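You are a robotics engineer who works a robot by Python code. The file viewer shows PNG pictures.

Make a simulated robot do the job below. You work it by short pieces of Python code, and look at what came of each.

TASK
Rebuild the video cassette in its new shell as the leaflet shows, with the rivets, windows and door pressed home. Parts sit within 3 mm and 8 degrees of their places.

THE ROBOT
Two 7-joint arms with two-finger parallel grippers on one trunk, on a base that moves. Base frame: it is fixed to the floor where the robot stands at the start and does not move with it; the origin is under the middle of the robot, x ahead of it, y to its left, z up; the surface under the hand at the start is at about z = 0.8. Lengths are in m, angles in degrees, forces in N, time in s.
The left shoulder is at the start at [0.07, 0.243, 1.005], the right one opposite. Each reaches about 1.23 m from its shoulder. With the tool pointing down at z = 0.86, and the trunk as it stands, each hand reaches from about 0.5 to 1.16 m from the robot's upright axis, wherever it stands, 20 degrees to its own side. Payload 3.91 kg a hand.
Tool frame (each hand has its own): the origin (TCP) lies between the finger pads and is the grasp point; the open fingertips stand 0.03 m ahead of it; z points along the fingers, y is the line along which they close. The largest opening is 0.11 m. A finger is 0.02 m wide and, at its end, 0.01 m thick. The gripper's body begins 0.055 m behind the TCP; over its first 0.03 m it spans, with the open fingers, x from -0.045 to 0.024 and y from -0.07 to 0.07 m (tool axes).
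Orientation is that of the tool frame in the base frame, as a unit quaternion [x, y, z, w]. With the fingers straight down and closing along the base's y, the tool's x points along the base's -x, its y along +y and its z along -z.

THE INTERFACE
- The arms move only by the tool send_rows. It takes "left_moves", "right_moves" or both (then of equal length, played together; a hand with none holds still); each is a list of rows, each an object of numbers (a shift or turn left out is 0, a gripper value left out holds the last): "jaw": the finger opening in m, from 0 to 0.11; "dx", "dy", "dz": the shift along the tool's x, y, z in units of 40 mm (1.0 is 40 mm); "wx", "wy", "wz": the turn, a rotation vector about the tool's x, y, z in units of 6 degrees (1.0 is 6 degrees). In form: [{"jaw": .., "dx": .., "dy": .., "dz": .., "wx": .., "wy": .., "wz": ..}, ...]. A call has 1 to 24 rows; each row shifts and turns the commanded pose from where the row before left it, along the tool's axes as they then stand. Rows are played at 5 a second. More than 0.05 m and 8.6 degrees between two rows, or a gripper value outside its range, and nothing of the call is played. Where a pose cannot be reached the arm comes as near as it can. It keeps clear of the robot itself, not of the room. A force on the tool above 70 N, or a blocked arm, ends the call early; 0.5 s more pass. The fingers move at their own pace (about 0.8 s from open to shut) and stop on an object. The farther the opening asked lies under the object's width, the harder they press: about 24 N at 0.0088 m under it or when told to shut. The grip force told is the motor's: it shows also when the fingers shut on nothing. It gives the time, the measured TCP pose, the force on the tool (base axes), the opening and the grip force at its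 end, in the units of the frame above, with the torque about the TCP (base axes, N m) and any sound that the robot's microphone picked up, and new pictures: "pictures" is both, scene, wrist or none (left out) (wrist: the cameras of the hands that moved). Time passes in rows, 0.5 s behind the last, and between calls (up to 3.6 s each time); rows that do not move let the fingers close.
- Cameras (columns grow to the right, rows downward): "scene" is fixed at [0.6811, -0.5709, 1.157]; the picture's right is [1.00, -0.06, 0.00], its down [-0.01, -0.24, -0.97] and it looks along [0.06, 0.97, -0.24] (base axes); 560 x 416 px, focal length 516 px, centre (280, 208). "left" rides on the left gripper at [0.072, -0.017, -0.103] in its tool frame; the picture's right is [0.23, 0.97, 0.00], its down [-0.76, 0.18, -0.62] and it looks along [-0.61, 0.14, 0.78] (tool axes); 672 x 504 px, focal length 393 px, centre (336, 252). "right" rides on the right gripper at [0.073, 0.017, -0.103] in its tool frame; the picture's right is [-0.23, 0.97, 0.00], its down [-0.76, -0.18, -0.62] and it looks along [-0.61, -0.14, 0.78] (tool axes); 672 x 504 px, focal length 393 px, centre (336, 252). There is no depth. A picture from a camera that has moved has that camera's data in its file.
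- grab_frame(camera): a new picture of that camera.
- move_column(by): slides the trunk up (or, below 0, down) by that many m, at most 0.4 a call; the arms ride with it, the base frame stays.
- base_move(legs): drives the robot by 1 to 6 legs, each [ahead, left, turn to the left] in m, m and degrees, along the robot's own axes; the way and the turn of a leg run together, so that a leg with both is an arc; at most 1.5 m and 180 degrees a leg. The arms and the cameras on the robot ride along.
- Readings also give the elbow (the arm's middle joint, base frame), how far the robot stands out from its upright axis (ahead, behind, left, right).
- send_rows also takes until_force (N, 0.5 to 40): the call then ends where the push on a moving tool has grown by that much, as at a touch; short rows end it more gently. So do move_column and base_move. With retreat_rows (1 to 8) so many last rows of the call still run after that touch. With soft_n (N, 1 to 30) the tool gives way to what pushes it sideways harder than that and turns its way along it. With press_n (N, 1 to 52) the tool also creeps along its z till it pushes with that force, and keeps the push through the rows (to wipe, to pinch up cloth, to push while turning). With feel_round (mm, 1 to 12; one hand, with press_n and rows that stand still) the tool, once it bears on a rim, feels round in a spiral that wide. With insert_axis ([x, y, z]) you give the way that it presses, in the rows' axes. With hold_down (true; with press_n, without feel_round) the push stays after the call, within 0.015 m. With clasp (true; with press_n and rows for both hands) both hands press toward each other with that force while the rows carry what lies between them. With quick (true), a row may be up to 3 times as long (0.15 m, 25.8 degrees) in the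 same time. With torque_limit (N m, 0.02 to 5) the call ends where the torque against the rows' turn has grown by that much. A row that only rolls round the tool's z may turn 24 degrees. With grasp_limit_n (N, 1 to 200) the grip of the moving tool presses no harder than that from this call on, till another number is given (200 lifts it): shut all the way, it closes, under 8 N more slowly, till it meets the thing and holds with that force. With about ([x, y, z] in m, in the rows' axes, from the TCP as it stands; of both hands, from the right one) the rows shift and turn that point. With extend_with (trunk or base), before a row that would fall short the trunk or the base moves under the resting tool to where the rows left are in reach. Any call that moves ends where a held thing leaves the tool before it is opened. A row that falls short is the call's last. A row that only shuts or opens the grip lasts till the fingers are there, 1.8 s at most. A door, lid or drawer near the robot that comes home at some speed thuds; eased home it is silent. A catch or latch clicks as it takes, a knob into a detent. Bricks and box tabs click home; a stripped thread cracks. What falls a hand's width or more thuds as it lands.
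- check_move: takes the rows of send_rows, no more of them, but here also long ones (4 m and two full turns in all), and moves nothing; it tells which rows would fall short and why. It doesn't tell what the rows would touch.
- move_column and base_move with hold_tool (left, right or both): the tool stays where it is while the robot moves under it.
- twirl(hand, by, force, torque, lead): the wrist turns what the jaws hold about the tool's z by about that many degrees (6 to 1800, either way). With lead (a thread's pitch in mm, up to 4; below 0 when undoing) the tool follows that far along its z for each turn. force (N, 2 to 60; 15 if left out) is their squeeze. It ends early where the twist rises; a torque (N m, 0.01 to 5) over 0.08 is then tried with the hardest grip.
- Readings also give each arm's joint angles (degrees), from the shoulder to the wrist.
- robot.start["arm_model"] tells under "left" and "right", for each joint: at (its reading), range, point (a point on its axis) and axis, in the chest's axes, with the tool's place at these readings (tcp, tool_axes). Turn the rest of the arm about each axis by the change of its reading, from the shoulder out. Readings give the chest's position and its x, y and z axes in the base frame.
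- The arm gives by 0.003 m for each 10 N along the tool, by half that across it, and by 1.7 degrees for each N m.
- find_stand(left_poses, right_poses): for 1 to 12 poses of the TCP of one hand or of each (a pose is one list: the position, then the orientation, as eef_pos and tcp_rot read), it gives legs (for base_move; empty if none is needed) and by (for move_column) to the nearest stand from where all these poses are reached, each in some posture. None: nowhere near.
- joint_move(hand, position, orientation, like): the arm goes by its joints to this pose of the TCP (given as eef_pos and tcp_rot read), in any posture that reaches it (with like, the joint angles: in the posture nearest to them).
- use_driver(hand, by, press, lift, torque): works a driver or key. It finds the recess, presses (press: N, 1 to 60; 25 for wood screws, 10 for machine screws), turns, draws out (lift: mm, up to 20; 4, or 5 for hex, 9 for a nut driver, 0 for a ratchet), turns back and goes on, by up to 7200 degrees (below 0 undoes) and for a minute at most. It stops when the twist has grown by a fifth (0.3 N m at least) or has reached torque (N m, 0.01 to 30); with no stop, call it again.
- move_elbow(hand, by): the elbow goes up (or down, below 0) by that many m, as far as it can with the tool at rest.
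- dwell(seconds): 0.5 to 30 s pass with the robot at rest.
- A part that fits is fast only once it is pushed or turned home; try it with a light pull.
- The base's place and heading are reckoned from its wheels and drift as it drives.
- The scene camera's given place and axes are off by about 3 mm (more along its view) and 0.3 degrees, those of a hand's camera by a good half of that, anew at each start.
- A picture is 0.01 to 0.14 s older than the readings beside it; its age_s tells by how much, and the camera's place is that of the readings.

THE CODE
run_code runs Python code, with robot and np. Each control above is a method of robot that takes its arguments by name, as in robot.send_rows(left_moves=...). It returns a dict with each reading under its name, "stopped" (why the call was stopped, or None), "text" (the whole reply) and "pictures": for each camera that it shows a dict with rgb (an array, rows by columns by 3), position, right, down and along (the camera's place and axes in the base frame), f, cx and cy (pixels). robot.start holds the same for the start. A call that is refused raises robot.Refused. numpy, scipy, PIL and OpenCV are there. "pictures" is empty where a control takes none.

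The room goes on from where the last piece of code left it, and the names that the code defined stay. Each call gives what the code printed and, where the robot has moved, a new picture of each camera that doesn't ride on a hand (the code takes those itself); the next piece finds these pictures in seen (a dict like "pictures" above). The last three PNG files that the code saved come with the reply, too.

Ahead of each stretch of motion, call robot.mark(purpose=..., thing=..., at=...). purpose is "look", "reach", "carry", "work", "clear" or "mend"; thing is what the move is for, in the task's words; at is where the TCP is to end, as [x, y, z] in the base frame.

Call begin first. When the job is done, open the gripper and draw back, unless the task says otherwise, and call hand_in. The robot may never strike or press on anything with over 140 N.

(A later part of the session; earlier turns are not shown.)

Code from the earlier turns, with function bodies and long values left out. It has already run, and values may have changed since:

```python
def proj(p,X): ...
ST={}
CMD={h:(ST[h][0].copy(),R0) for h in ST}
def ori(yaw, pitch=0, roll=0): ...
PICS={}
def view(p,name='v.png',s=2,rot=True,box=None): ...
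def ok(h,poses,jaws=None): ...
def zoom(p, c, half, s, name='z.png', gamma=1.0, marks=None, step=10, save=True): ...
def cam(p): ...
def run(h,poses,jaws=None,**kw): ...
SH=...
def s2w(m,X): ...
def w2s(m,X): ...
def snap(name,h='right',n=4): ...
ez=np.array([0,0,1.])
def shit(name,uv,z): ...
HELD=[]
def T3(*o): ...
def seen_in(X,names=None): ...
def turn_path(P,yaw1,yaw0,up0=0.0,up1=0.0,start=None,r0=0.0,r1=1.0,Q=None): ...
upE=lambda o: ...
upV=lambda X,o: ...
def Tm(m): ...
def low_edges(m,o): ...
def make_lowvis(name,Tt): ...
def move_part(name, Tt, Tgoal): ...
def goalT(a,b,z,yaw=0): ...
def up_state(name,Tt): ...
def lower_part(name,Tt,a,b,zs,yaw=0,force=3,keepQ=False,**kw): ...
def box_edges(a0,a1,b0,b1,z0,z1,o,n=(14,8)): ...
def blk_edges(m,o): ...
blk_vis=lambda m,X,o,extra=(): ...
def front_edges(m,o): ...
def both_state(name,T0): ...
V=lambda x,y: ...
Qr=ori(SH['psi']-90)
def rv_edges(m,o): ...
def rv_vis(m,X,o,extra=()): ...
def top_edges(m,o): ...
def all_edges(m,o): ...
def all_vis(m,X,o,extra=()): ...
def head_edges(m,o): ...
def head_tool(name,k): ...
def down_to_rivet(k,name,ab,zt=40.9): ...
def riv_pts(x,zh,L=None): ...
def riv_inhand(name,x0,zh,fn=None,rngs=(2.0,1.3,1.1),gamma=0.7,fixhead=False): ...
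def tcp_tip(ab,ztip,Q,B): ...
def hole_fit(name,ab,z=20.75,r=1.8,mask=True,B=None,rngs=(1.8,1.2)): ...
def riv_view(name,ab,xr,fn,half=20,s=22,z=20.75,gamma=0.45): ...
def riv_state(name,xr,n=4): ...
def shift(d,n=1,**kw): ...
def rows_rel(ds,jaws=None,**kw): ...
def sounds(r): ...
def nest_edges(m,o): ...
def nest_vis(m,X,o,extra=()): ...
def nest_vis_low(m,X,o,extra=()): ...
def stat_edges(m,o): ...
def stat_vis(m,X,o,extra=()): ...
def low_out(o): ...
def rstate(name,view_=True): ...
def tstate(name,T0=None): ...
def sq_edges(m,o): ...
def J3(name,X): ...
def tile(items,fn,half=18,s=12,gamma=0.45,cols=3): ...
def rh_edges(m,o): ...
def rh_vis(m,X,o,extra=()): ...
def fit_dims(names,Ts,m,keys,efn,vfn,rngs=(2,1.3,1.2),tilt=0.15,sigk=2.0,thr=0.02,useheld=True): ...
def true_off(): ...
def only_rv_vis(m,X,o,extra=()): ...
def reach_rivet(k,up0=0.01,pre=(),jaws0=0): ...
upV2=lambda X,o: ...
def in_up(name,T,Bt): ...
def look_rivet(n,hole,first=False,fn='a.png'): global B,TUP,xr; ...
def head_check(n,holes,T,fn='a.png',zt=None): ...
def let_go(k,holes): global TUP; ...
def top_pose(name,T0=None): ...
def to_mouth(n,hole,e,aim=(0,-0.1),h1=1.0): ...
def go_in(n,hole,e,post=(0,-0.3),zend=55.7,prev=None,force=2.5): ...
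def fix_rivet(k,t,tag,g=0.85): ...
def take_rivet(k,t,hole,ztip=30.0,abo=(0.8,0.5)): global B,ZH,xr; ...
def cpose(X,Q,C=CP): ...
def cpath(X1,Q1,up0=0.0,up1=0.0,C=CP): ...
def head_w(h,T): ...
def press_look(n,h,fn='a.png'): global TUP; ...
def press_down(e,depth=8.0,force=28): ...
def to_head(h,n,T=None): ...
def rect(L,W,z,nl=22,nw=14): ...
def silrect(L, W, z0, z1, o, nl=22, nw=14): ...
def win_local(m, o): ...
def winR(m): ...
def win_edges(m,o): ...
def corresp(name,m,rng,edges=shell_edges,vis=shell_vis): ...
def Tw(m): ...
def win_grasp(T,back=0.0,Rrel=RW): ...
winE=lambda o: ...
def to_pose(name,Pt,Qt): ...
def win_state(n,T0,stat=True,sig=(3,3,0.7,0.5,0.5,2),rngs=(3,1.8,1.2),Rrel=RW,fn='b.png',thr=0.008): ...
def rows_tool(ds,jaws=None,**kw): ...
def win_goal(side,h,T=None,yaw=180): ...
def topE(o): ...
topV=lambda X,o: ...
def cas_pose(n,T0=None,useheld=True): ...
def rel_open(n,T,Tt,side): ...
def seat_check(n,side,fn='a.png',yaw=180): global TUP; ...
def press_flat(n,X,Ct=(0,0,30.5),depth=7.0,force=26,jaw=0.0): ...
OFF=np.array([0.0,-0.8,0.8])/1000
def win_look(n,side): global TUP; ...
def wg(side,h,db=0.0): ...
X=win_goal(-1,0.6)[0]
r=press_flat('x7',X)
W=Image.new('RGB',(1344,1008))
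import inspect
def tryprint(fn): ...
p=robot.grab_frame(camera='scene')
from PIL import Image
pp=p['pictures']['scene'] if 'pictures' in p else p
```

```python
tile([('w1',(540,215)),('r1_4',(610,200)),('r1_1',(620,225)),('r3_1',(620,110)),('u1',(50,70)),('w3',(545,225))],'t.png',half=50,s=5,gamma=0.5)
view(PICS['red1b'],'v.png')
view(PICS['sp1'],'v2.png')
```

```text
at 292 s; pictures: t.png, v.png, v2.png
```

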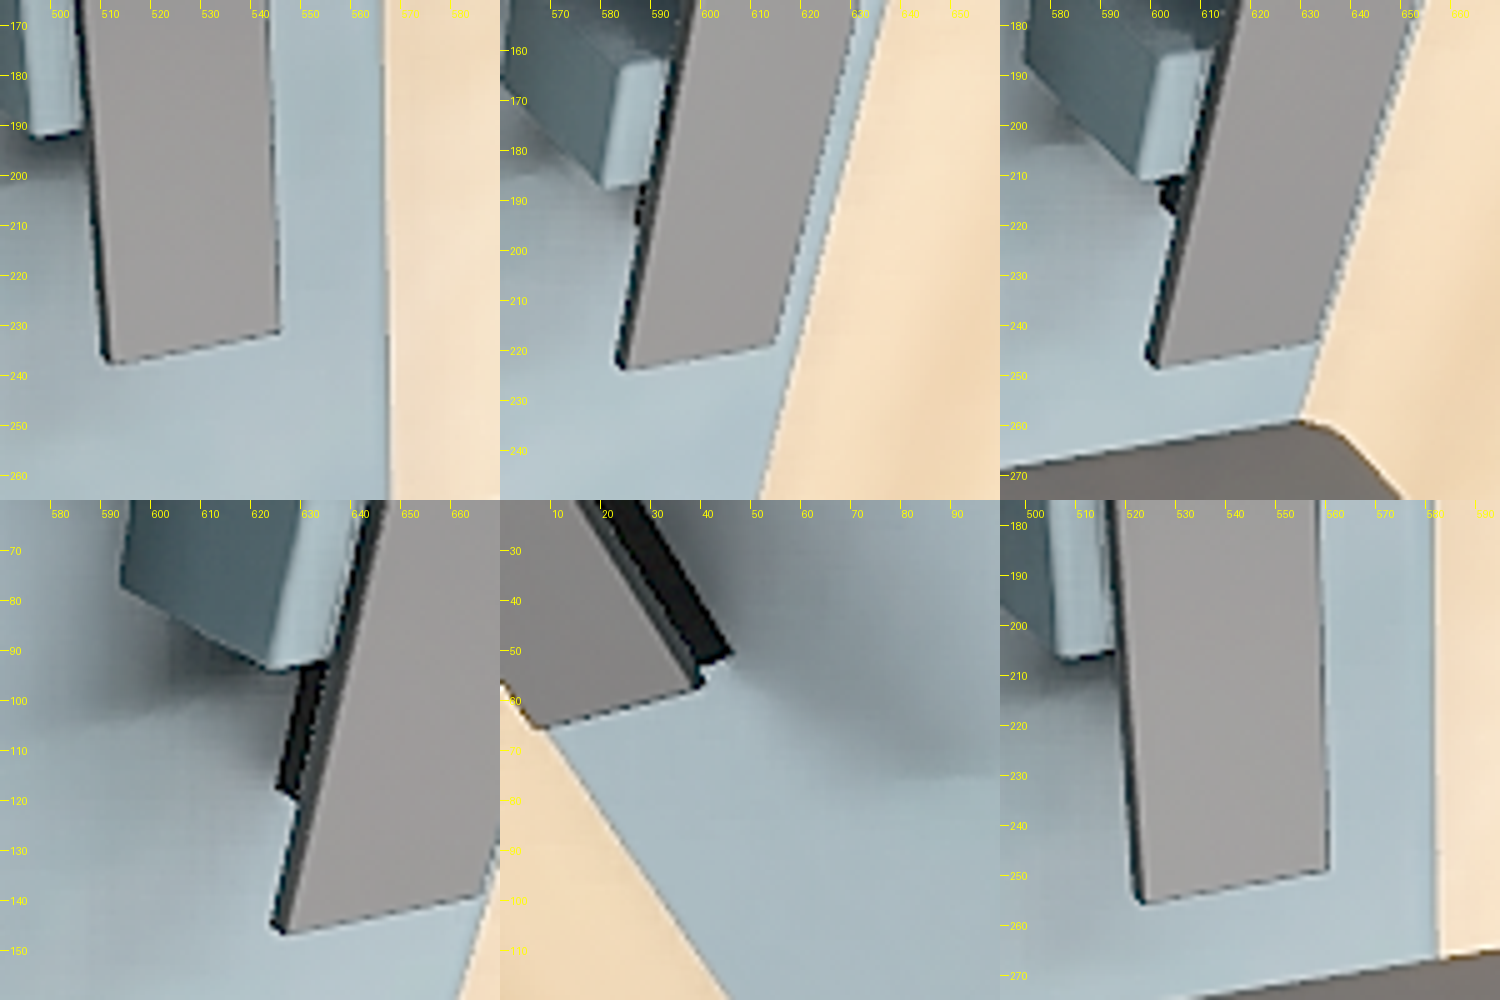

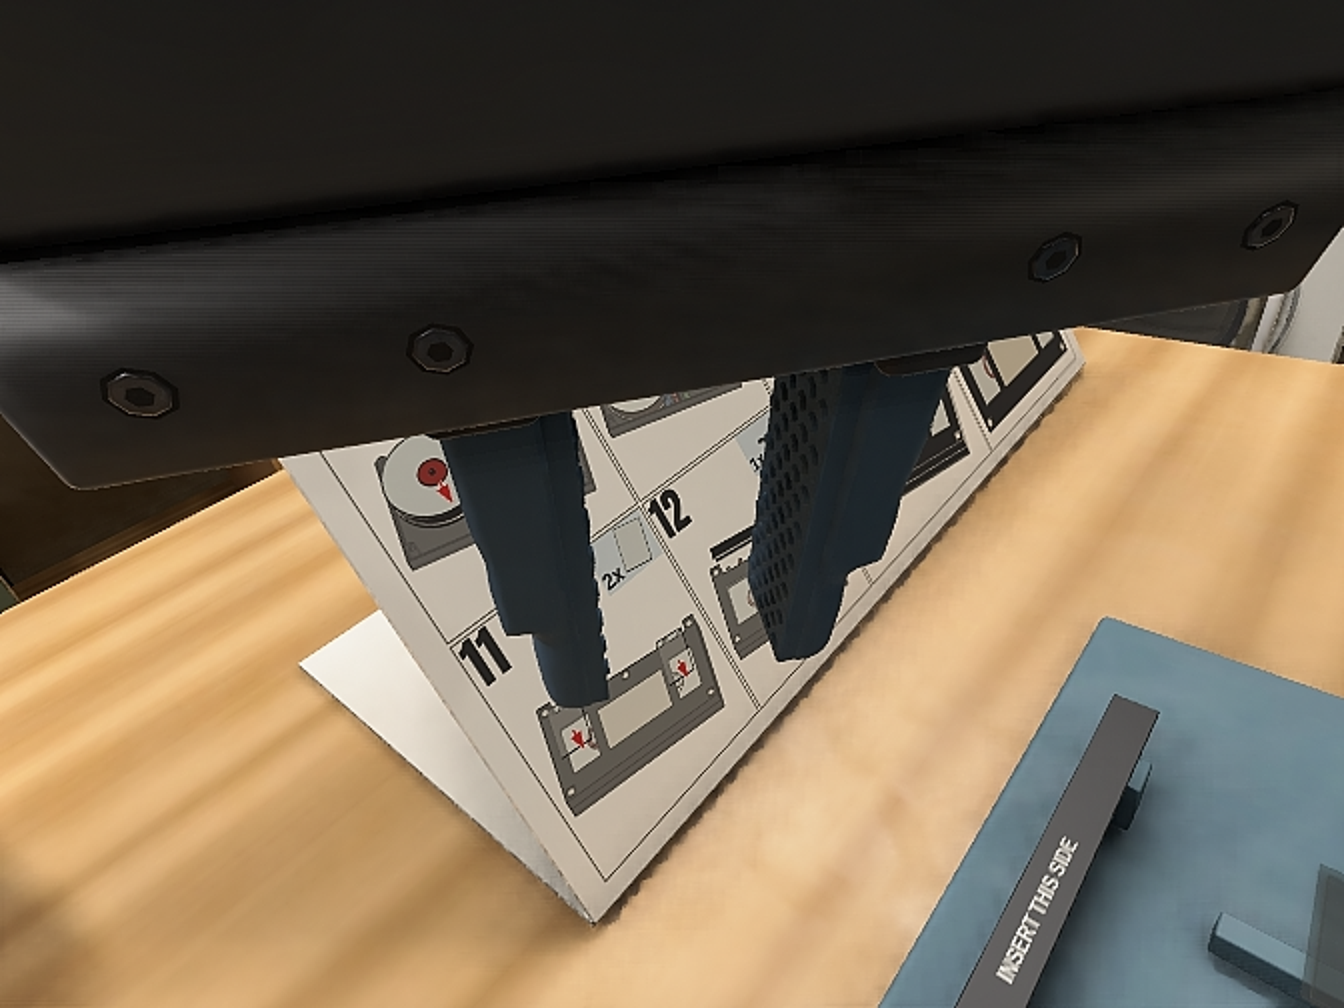

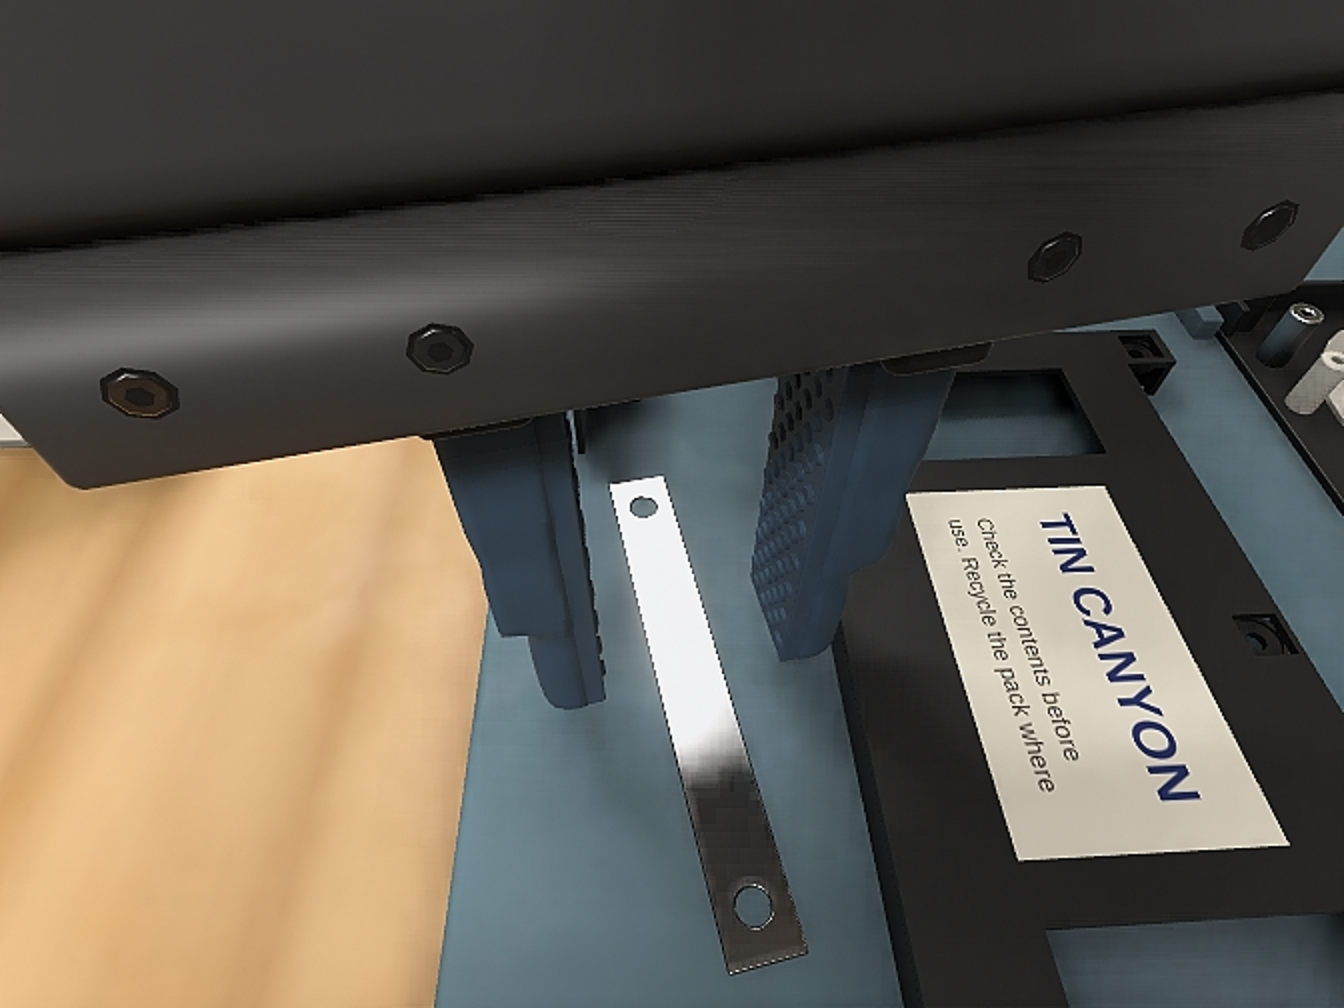

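```python
print('rear right',T3(('w1',(512.3,238)),('r1_4',(585.3,224)),('r1_1',(602,248.8)),('r3_1',(627.5,146.8)),('w3',(524,256))))
print('front right',T3(('w1',(546.3,231.3)),('r1_4',(615,218.7)),('r1_1',(633,243.5)),('r3_1',(666.5,139.3)),('w3',(560.7,249))))
print('face bottom right',T3(('r1_4',(586.7,194.5)),('r1_1',(601.5,216)),('r3_1',(625.3,118))))
for z in (22,23,24,25):
    print(z,shit('u1',(38.3,58),z).round(1),shit('u1',(7.5,65.8),z).round(1), shit('r3_1',(627.5,146.8),z).round(1),shit('r3_1',(666.5,139.3),z).round(1))
for z in (0,2,4): print(z,shit('u1',(46.8,50.7),z).round(1),shit('r3_1',(625.3,118),z).round(1))
print('stand corner',T3(('w1',(496.5,192.8)),('r1_4',(580.7,188)),('r1_1',(598,211.3)),('r3_1',(623.8,94.3)),('w3',(506.3,207))))
for n in ['leafA','leafB','leafC']: print(n,PICS[n]['hand'],PICS[n]['rgb'].shape)
view(PICS['leafB'],'v.png'); view(PICS['leafC'],'v2.png'); view(PICS['leafA'],'v3.png')
```

```text
rear right (array([ 229.3, -199.3,   21.7]), np.float64(2.5))
front right (array([ 241.6, -199.4,   21.5]), np.float64(3.5))
face bottom right (array([ 240.2, -199.6,   -0.2]), np.float64(3.1))
22 [228.4 -40.2  22. ] [240.3 -40.2  22. ] [ 229.5 -199.2   22. ] [ 241.9 -199.3   22. ]
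23 [227.6 -40.3  23. ] [239.5 -40.3  23. ] [ 228.8 -198.6   23. ] [ 241.1 -198.7   23. ]
24 [226.9 -40.4  24. ] [238.7 -40.4  24. ] [ 228.1 -198.    24. ] [ 240.4 -198.1   24. ]
25 [226.2 -40.5  25. ] [237.9 -40.5  25. ] [ 227.5 -197.4   25. ] [ 239.6 -197.5   25. ]
0 [239.5 -40.2   0. ] [ 240.5 -199.5    0. ]
2 [238.1 -40.4   2. ] [ 239.3 -198.5    2. ]
4 [236.7 -40.5   4. ] [ 238.  -197.5    4. ]
stand corner (array([ 225.5, -180.8,   19.8]), np.float64(2.7))
leafA right (504, 672, 3)
leafB right (504, 672, 3)
leafC right (504, 672, 3)
at 292 s; pictures: v.png, v2.png, v3.png
```

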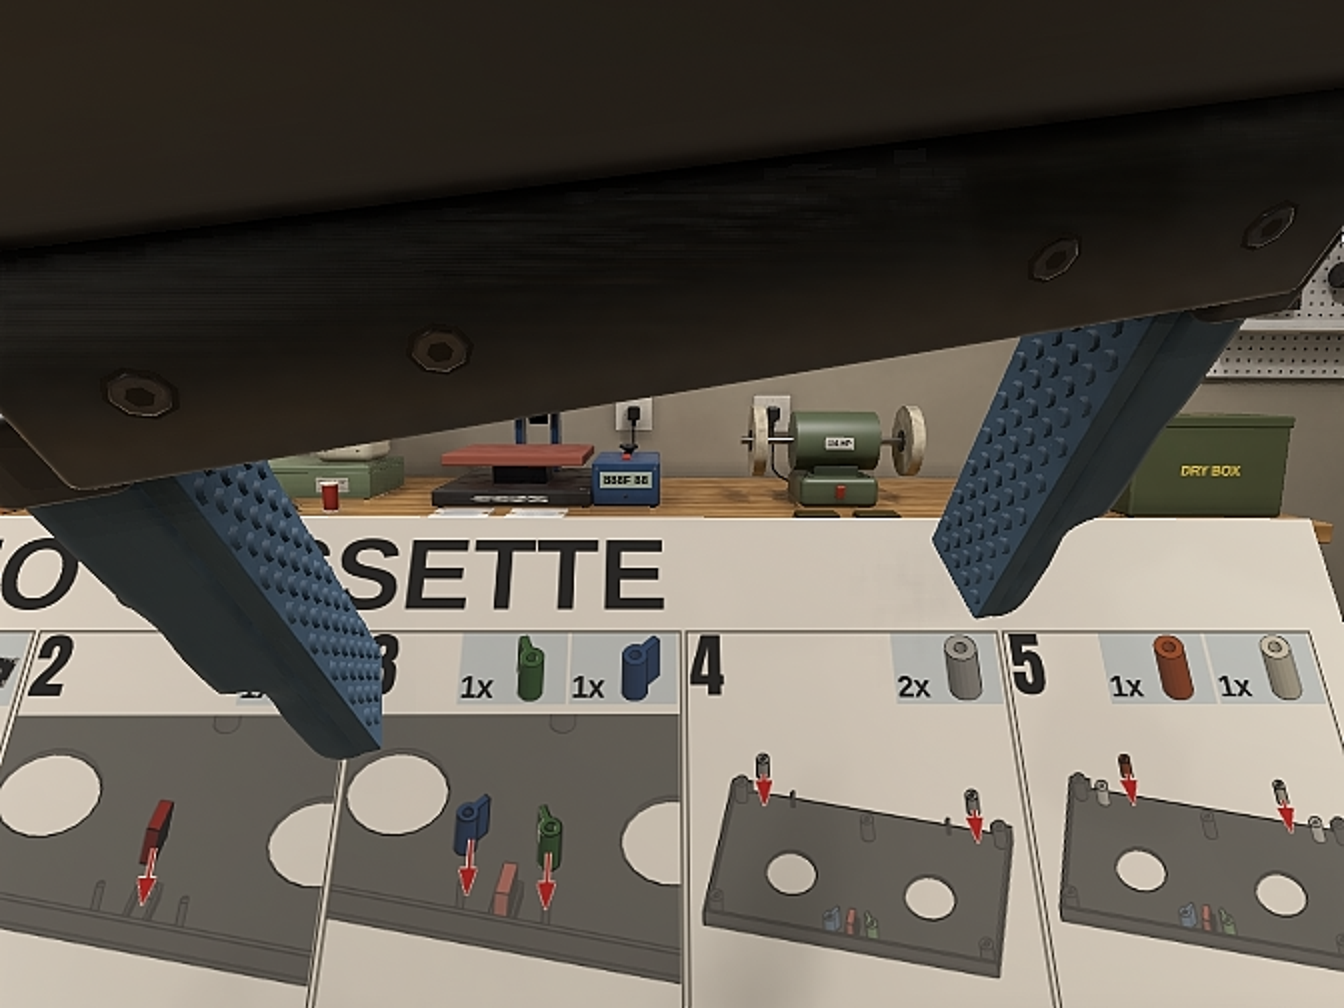

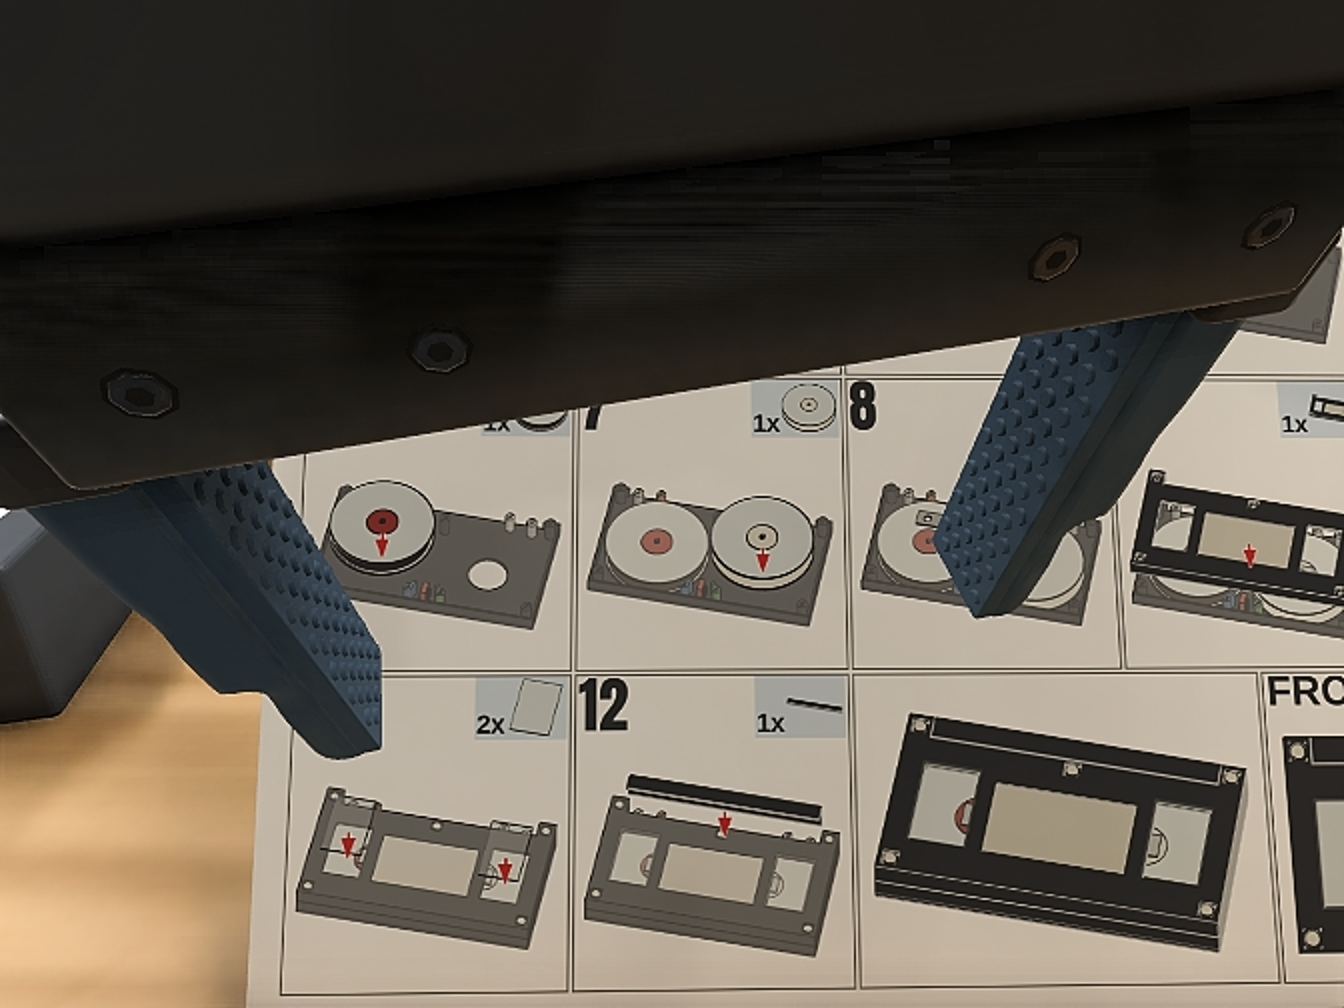

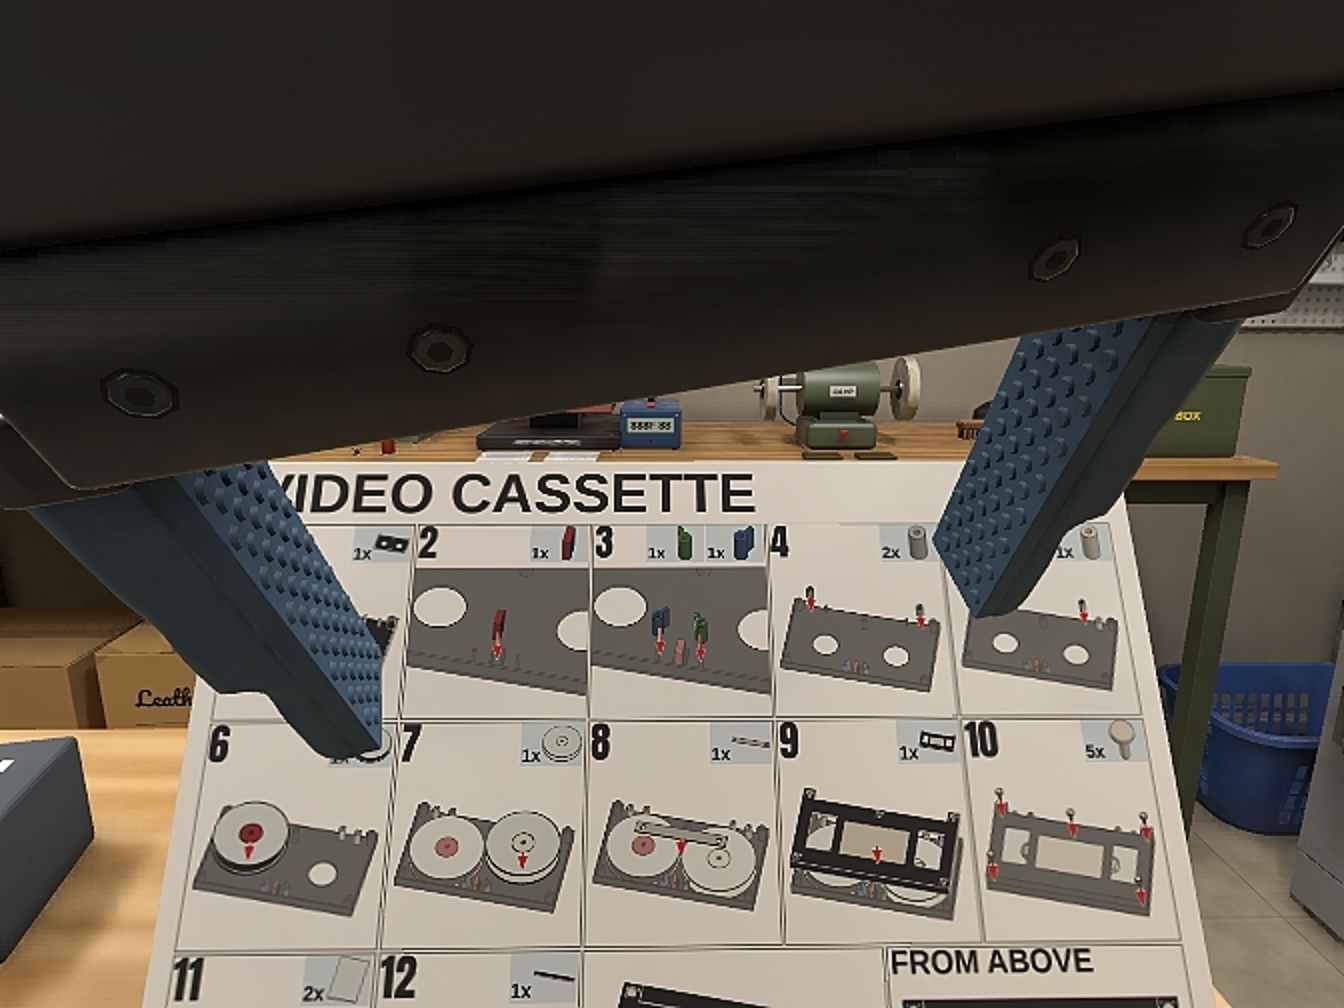

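```python
for lab,X in [('L',[55,80,12.]),('R',[55,-80,12.])]:
    L=seen_in(np.array([X]))
    print(lab,[(n,uv[0],d,w2s(SH,cam(PICS[n])['position'])[0].round(0).tolist()) for n,uv,d in L])
```

```text
L [('red2', [107.0, 270.0], 336, [301.0, 152.0, 229.0]), ('sh1', [442.0, 188.0], 271, [-91.0, 64.0, 241.0]), ('sh6', [515.0, 261.0], 224, [-94.0, 19.0, 169.0]), ('bl4', [582.0, 200.0], 212, [-90.0, 66.0, 166.0]), ('bl5', [580.0, 202.0], 212, [-91.0, 67.0, 166.0]), ('bl6', [586.0, 205.0], 207, [-89.0, 66.0, 161.0]), ('bl7', [598.0, 218.0], 200, [-89.0, 66.0, 151.0]), ('bl8', [575.0, 194.0], 215, [-89.0, 67.0, 171.0]), ('bl9', [639.0, 102.0], 183, [-60.0, 91.0, 154.0]), ('bl10', [661.0, 103.0], 178, [-61.0, 89.0, 146.0]), ('bl11', [649.0, 143.0], 184, [-72.0, 86.0, 146.0]), ('bl12', [623.0, 129.0], 197, [-72.0, 87.0, 162.0]), ('g1_4', [344.0, 127.0], 162, [65.0, 138.0, 163.0]), ('g1_5', [341.0, 137.0], 160, [67.0, 139.0, 160.0]), ('g1_5b', [339.0, 136.0], 158, [68.0, 138.0, 159.0]), ('g1_6', [338.0, 140.0], 156, [68.0, 139.0, 156.0]), ('g1_7', [339.0, 138.0], 156, [67.0, 138.0, 157.0]), ('g1_8', [340.0, 140.0], 156, [67.0, 138.0, 156.0]), ('g1_9', [341.0, 148.0], 145, [67.0, 137.0, 145.0]), ('g1_10', [341.0, 130.0], 159, [66.0, 137.0, 160.0]), ('orange_4', [323.0, 83.0], 156, [68.0, 119.0, 162.0]), ('orange_5', [321.0, 82.0], 154, [68.0, 119.0, 161.0]), ('orange_5b', [320.0, 83.0], 152, [69.0, 118.0, 159.0]), ('orange_s63', [322.0, 84.0], 152, [68.0, 119.0, 159.0]), ('orange_s64', [323.0, 84.0], 152, [67.0, 119.0, 158.0]), ('orange_6', [322.0, 87.0], 151, [68.0, 120.0, 157.0]), ('orange_7', [322.0, 96.0], 140, [68.0, 119.0, 146.0]), ('or_10', [322.0, 83.0], 154, [68.0, 119.0, 161.0]), ('re7', [434.0, 274.0], 184, [-71.0, 65.0, 145.0]), ('re8', [427.0, 249.0], 200, [-72.0,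 64.0, 165.0]), ('r1_5', [570.0, 115.0], 188, [-22.0, 154.0, 166.0]), ('r1_6', [567.0, 118.0], 187, [-21.0, 155.0, 166.0]), ('r1_7', [567.0, 116.0], 185, [-20.0, 153.0, 164.0]), ('r1_8', [570.0, 118.0], 186, [-21.0, 154.0, 164.0]), ('r1_9', [569.0, 122.0], 185, [-21.0, 156.0, 163.0]), ('r1_10', [569.0, 124.0], 184, [-20.0, 156.0, 162.0]), ('r1_11', [573.0, 122.0], 184, [-21.0, 155.0, 162.0]), ('r1_12', [578.0, 125.0], 181, [-22.0, 155.0, 158.0]), ('r1_13', [580.0, 124.0], 181, [-22.0, 155.0, 157.0]), ('r1_14', [578.0, 133.0], 181, [-21.0, 158.0, 157.0]), ('r1_15', [444.0, 82.0], 175, [24.0, 134.0, 176.0]), ('p3', [622.0, 113.0], 174, [-2.0, 177.0, 144.0]), ('p4', [364.0, 144.0], 167, [88.0, 177.0, 144.0]), ('w6', [383.0, 257.0], 195, [-68.0, 83.0, 163.0]), ('x4', [664.0, 201.0], 233, [-69.0, -44.0, 166.0]), ('d0', [662.0, 203.0], 235, [-70.0, -45.0, 167.0])]
R [('sh1', [232.0, 259.0], 307, [-91.0, 64.0, 241.0]), ('bl1', [648.0, 46.0], 183, [-40.0, -135.0, 159.0]), ('gr4', [631.0, 67.0], 190, [16.0, 27.0, 165.0]), ('gr5', [632.0, 72.0], 187, [17.0, 26.0, 161.0]), ('gr6', [637.0, 72.0], 185, [17.0, 25.0, 159.0]), ('gr7', [660.0, 83.0], 175, [17.0, 26.0, 146.0]), ('gr8', [632.0, 69.0], 189, [17.0, 26.0, 163.0]), ('rw4', [429.0, 235.0], 201, [-4.0, 29.0, 171.0]), ('rw5', [441.0, 253.0], 191, [-7.0, 29.0, 156.0]), ('rw6', [442.0, 261.0], 184, [-5.0, 27.0, 148.0]), ('rw7', [447.0, 269.0], 182, [-7.0, 29.0, 145.0]), ('rw8', [437.0, 239.0], 200, [-8.0, 29.0, 167.0]), ('c0', [438.0, 240.0], 200, [-8.0, 29.0, 167.0]), ('u7', [464.0, 255.0], 230, [14.0, 69.0, 182.0]), ('r1_1', [64.0, 41.0], 164, [144.0, -75.0, 150.0]), ('r1_2', [43.0, 33.0], 158, [144.0, -79.0, 143.0]), ('r1_3', [43.0, 33.0], 159, [145.0, -79.0, 144.0]), ('r1_4', [88.0, 26.0], 179, [144.0, -77.0, 167.0]), ('r4_5',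 [335.0, 130.0], 172, [70.0, -20.0, 173.0]), ('r4_6', [333.0, 140.0], 166, [71.0, -19.0, 165.0]), ('r4_7', [331.0, 145.0], 157, [72.0, -21.0, 157.0]), ('r4_9', [332.0, 135.0], 167, [71.0, -20.0, 167.0]), ('r5_5', [560.0, 83.0], 186, [-20.0, -17.0, 171.0]), ('r5_6', [569.0, 84.0], 184, [-22.0, -18.0, 167.0]), ('r5_7', [575.0, 90.0], 176, [-20.0, -18.0, 159.0]), ('r5_9', [561.0, 82.0], 184, [-20.0, -19.0, 169.0]), ('p1', [650.0, 74.0], 166, [-6.0, 2.0, 143.0]), ('p2', [645.0, 93.0], 161, [-4.0, 4.0, 136.0]), ('p5', [412.0, 255.0], 217, [76.0, 91.0, 144.0]), ('p6', [363.0, 111.0], 157, [85.0, 1.0, 143.0]), ('w4', [99.0, 306.0], 256, [-70.0, 86.0, 162.0]), ('w5', [90.0, 314.0], 251, [-69.0, 82.0, 159.0]), ('w6', [93.0, 306.0], 254, [-68.0, 83.0, 163.0]), ('w7', [91.0, 316.0], 252, [-70.0, 82.0, 159.0]), ('x4', [322.0, 261.0], 201, [-69.0, -44.0, 166.0]), ('x5', [323.0, 278.0], 196, [-71.0, -44.0, 158.0]), ('x6', [322.0, 274.0], 195, [-69.0, -44.0, 158.0]), ('x7', [326.0, 269.0], 198, [-70.0, -46.0, 162.0])]
at 292 s; pictures: none, as the robot has not moved
```

```python
def door_pts(T=None,L=159.1,W=12.2,H=22.0):
    pass
def mk(n,X): return proj(cam(PICS[n]),s2w(SH,np.array(X,float)))
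tile([('p4',(364,144)),('g1_9',(341,148)),('p6',(363,111)),('r4_7',(331,145)),('r1_1',(64,45)),('red2',(107,270))],'t.png',half=50,s=5,gamma=0.4)
a=zoom(PICS['leafC'],(310,90),(130,90),5,save=False,gamma=0.8).rotate(180); a.save('l1.png')
a=zoom(PICS['leafC'],(110,90),(110,80),6,save=False,gamma=0.6).rotate(180); a.save('l2.png')
```

```text
at 292 s; pictures: t.png, l1.png, l2.png
```

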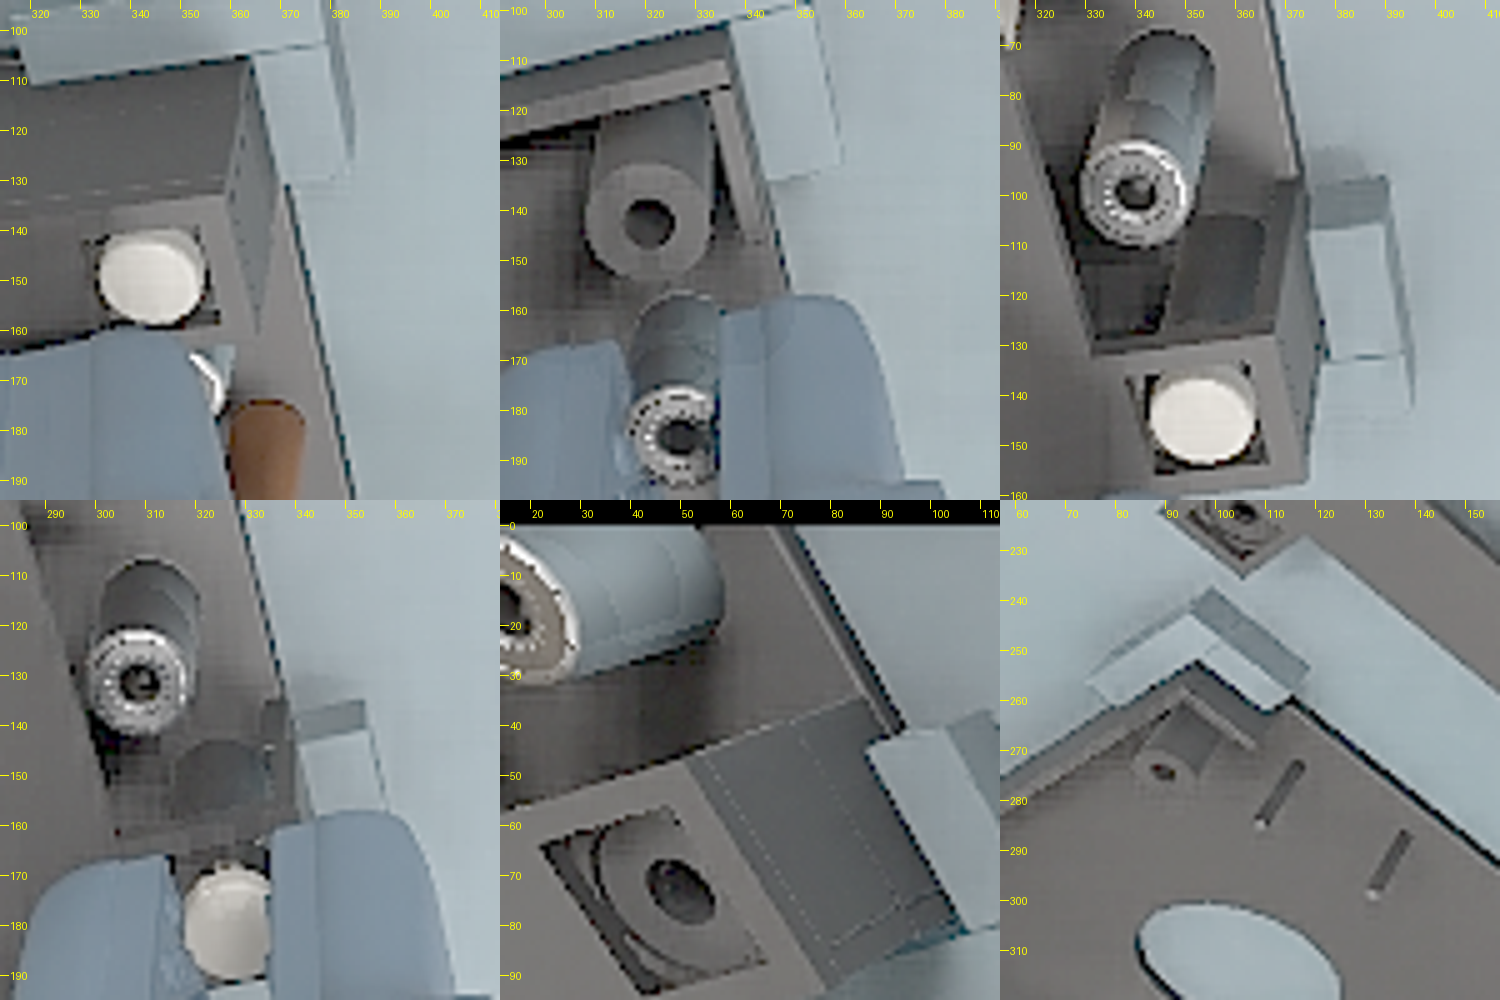

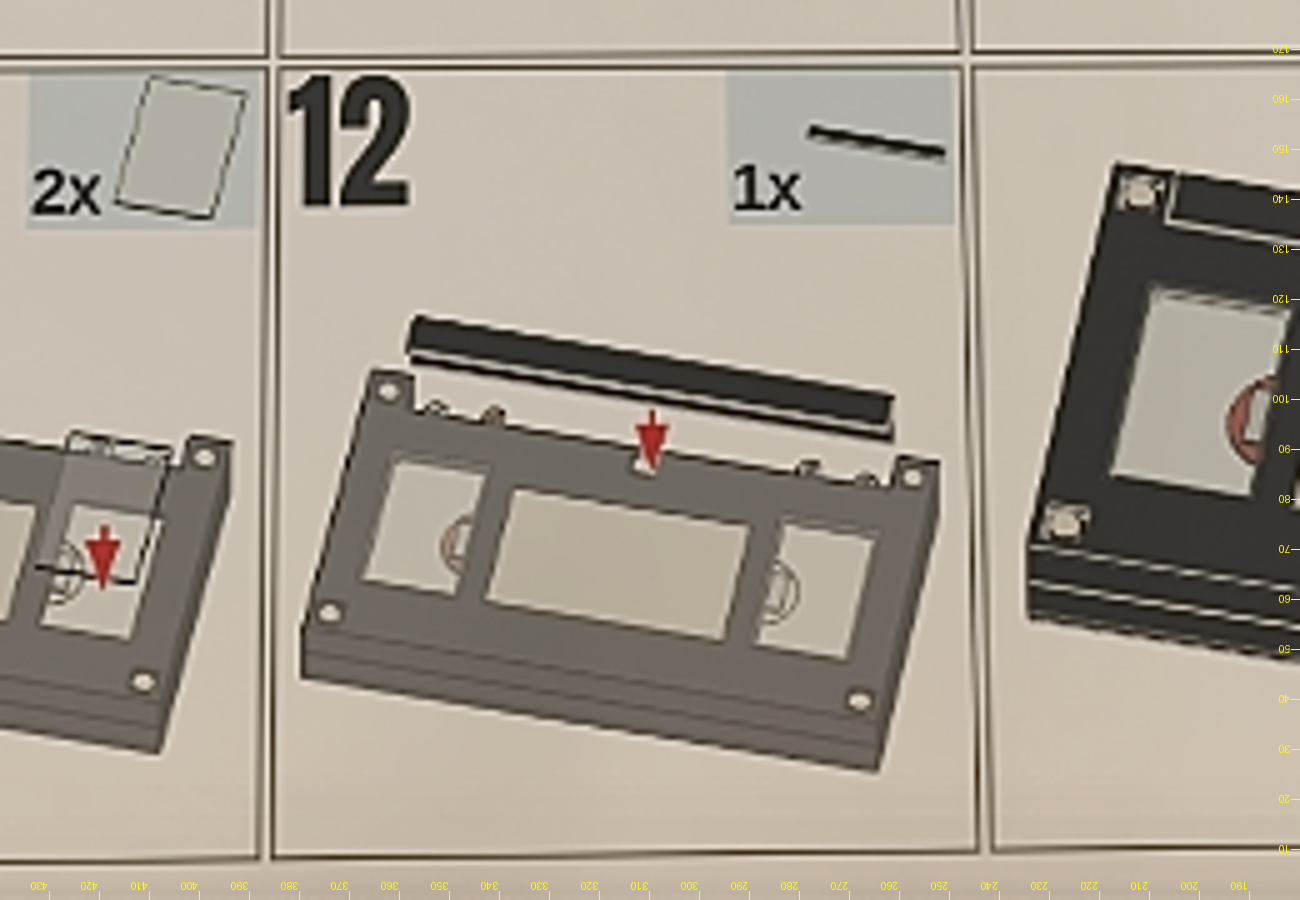

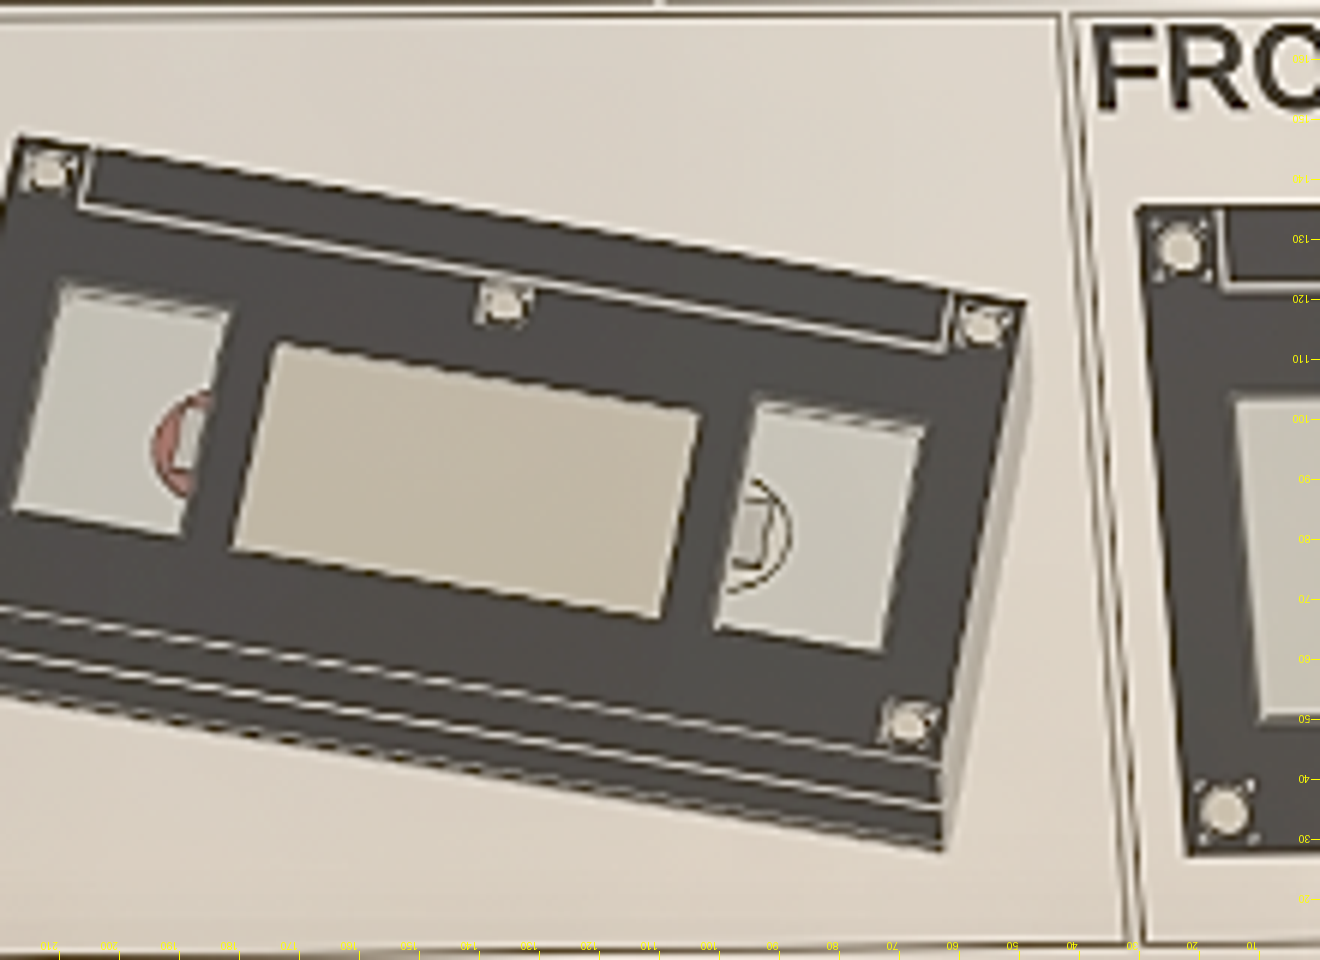

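```python
print('leaflet foot',shit('red1b',V(595,925),-4).round(0),shit('red1b',V(1085,368),-4).round(0))
print('Qr vs ori',(Qr.inv()*ori(SH['psi']-90)).magnitude(), 'OFF',OFF*1000 if not isinstance(OFF,dict) else OFF)
print('cmd-st',(CMD['right'][0]-ST['right'][0])*1000)
P1=s2w(SH,[235,-86,102])[0]
ps=turn_path(P1,-90,0,up0=0.045,up1=0.02,r0=0.1,r1=0.92)
print(len(ps)); print(np.array([w2s(SH,p)[0] for p,q in ps]).round(0))
ok('right',ps+[(s2w(SH,[235,-82,51])[0],Qr)])
```

```text
leaflet foot [336. -53.  -4.] [ 334. -468.   -4.]
Qr vs ori 0.0 OFF [ 0.  -0.8  0.8]
cmd-st [-2.4172 -0.5212  1.1248]
17
[[ -1. -63.  74.]
 [  2. -63.  85.]
 [ 11. -64.  95.]
 [ 25. -65. 101.]
 [ 42. -67. 105.]
 [ 60. -69. 109.]
 [ 79. -71. 111.]
 [ 99. -72. 113.]
 [119. -74. 114.]
 [139. -76. 115.]
 [158. -78. 116.]
 [177. -80. 117.]
 [194. -82. 117.]
 [209. -83. 116.]
 [223. -85. 114.]
 [233. -86. 110.]
 [235. -86. 102.]]
at 292 s; pictures: scene
```

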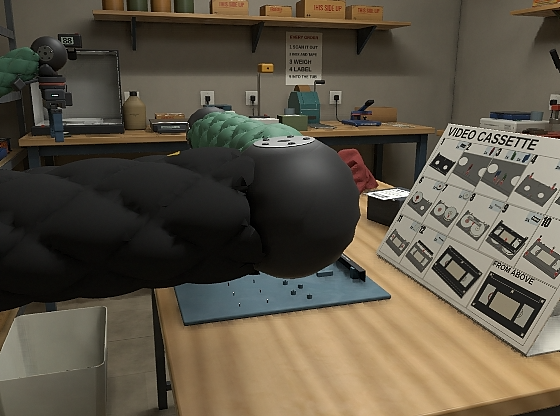

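```python
robot.mark(purpose='reach',thing='door',at=s2w(SH,[235,-82,51])[0].round(4).tolist())
n=len(ps); jaws=[0.0]+list(np.linspace(0.004,0.032,6))+[0.032]*(n-7)
r=run('right',ps,jaws); YAW=-90
HELD.clear()
snap('d1'); view(PICS['d1'],'v.png')
```

```text
t 295.6 stopped None pos [0.8463, 0.3677, 0.9094] rot [0.618, 0.786, -0.001, -0.001] F [0.1, -1.0, 0.0] T [-0.01, -0.01, 0.0] w 0.0324 gf 0.0
    ["right joints allow a turn about the tool's z of: [200.0, -140.0]"]
at 296 s; pictures: scene, v.png
```

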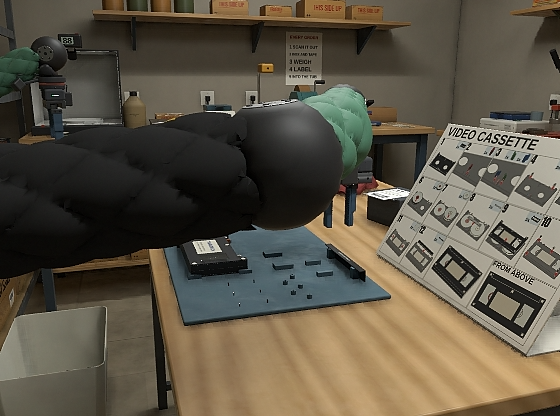

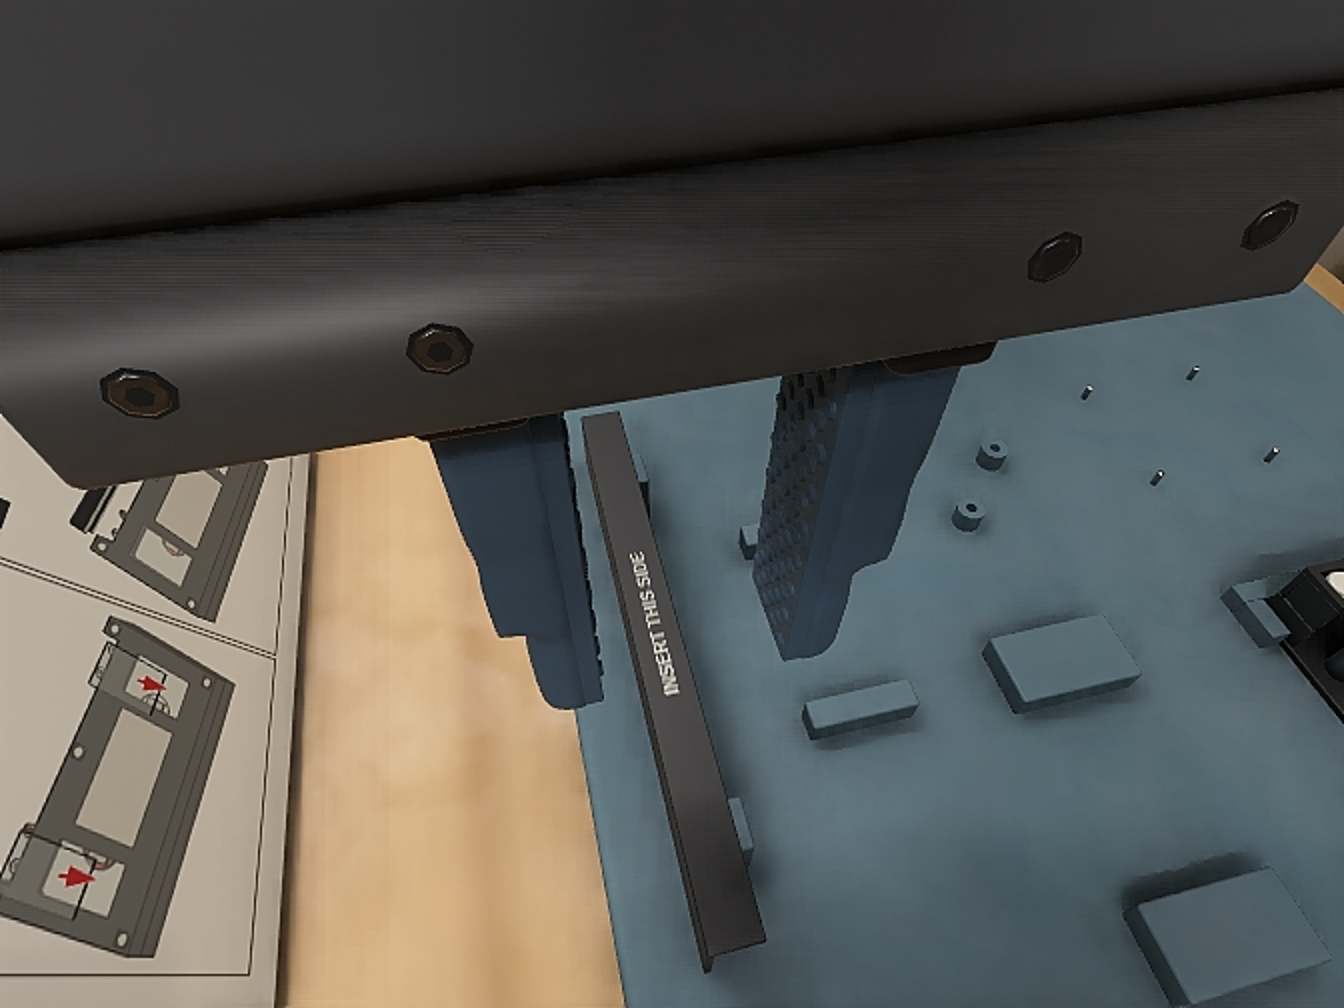

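```python
tile([('d1',(305,32)),('d1',(371,295)),('d1',(305,90))],'t.png',half=25,s=10,gamma=0.5)
```

```text
at 296 s; pictures: t.png
```

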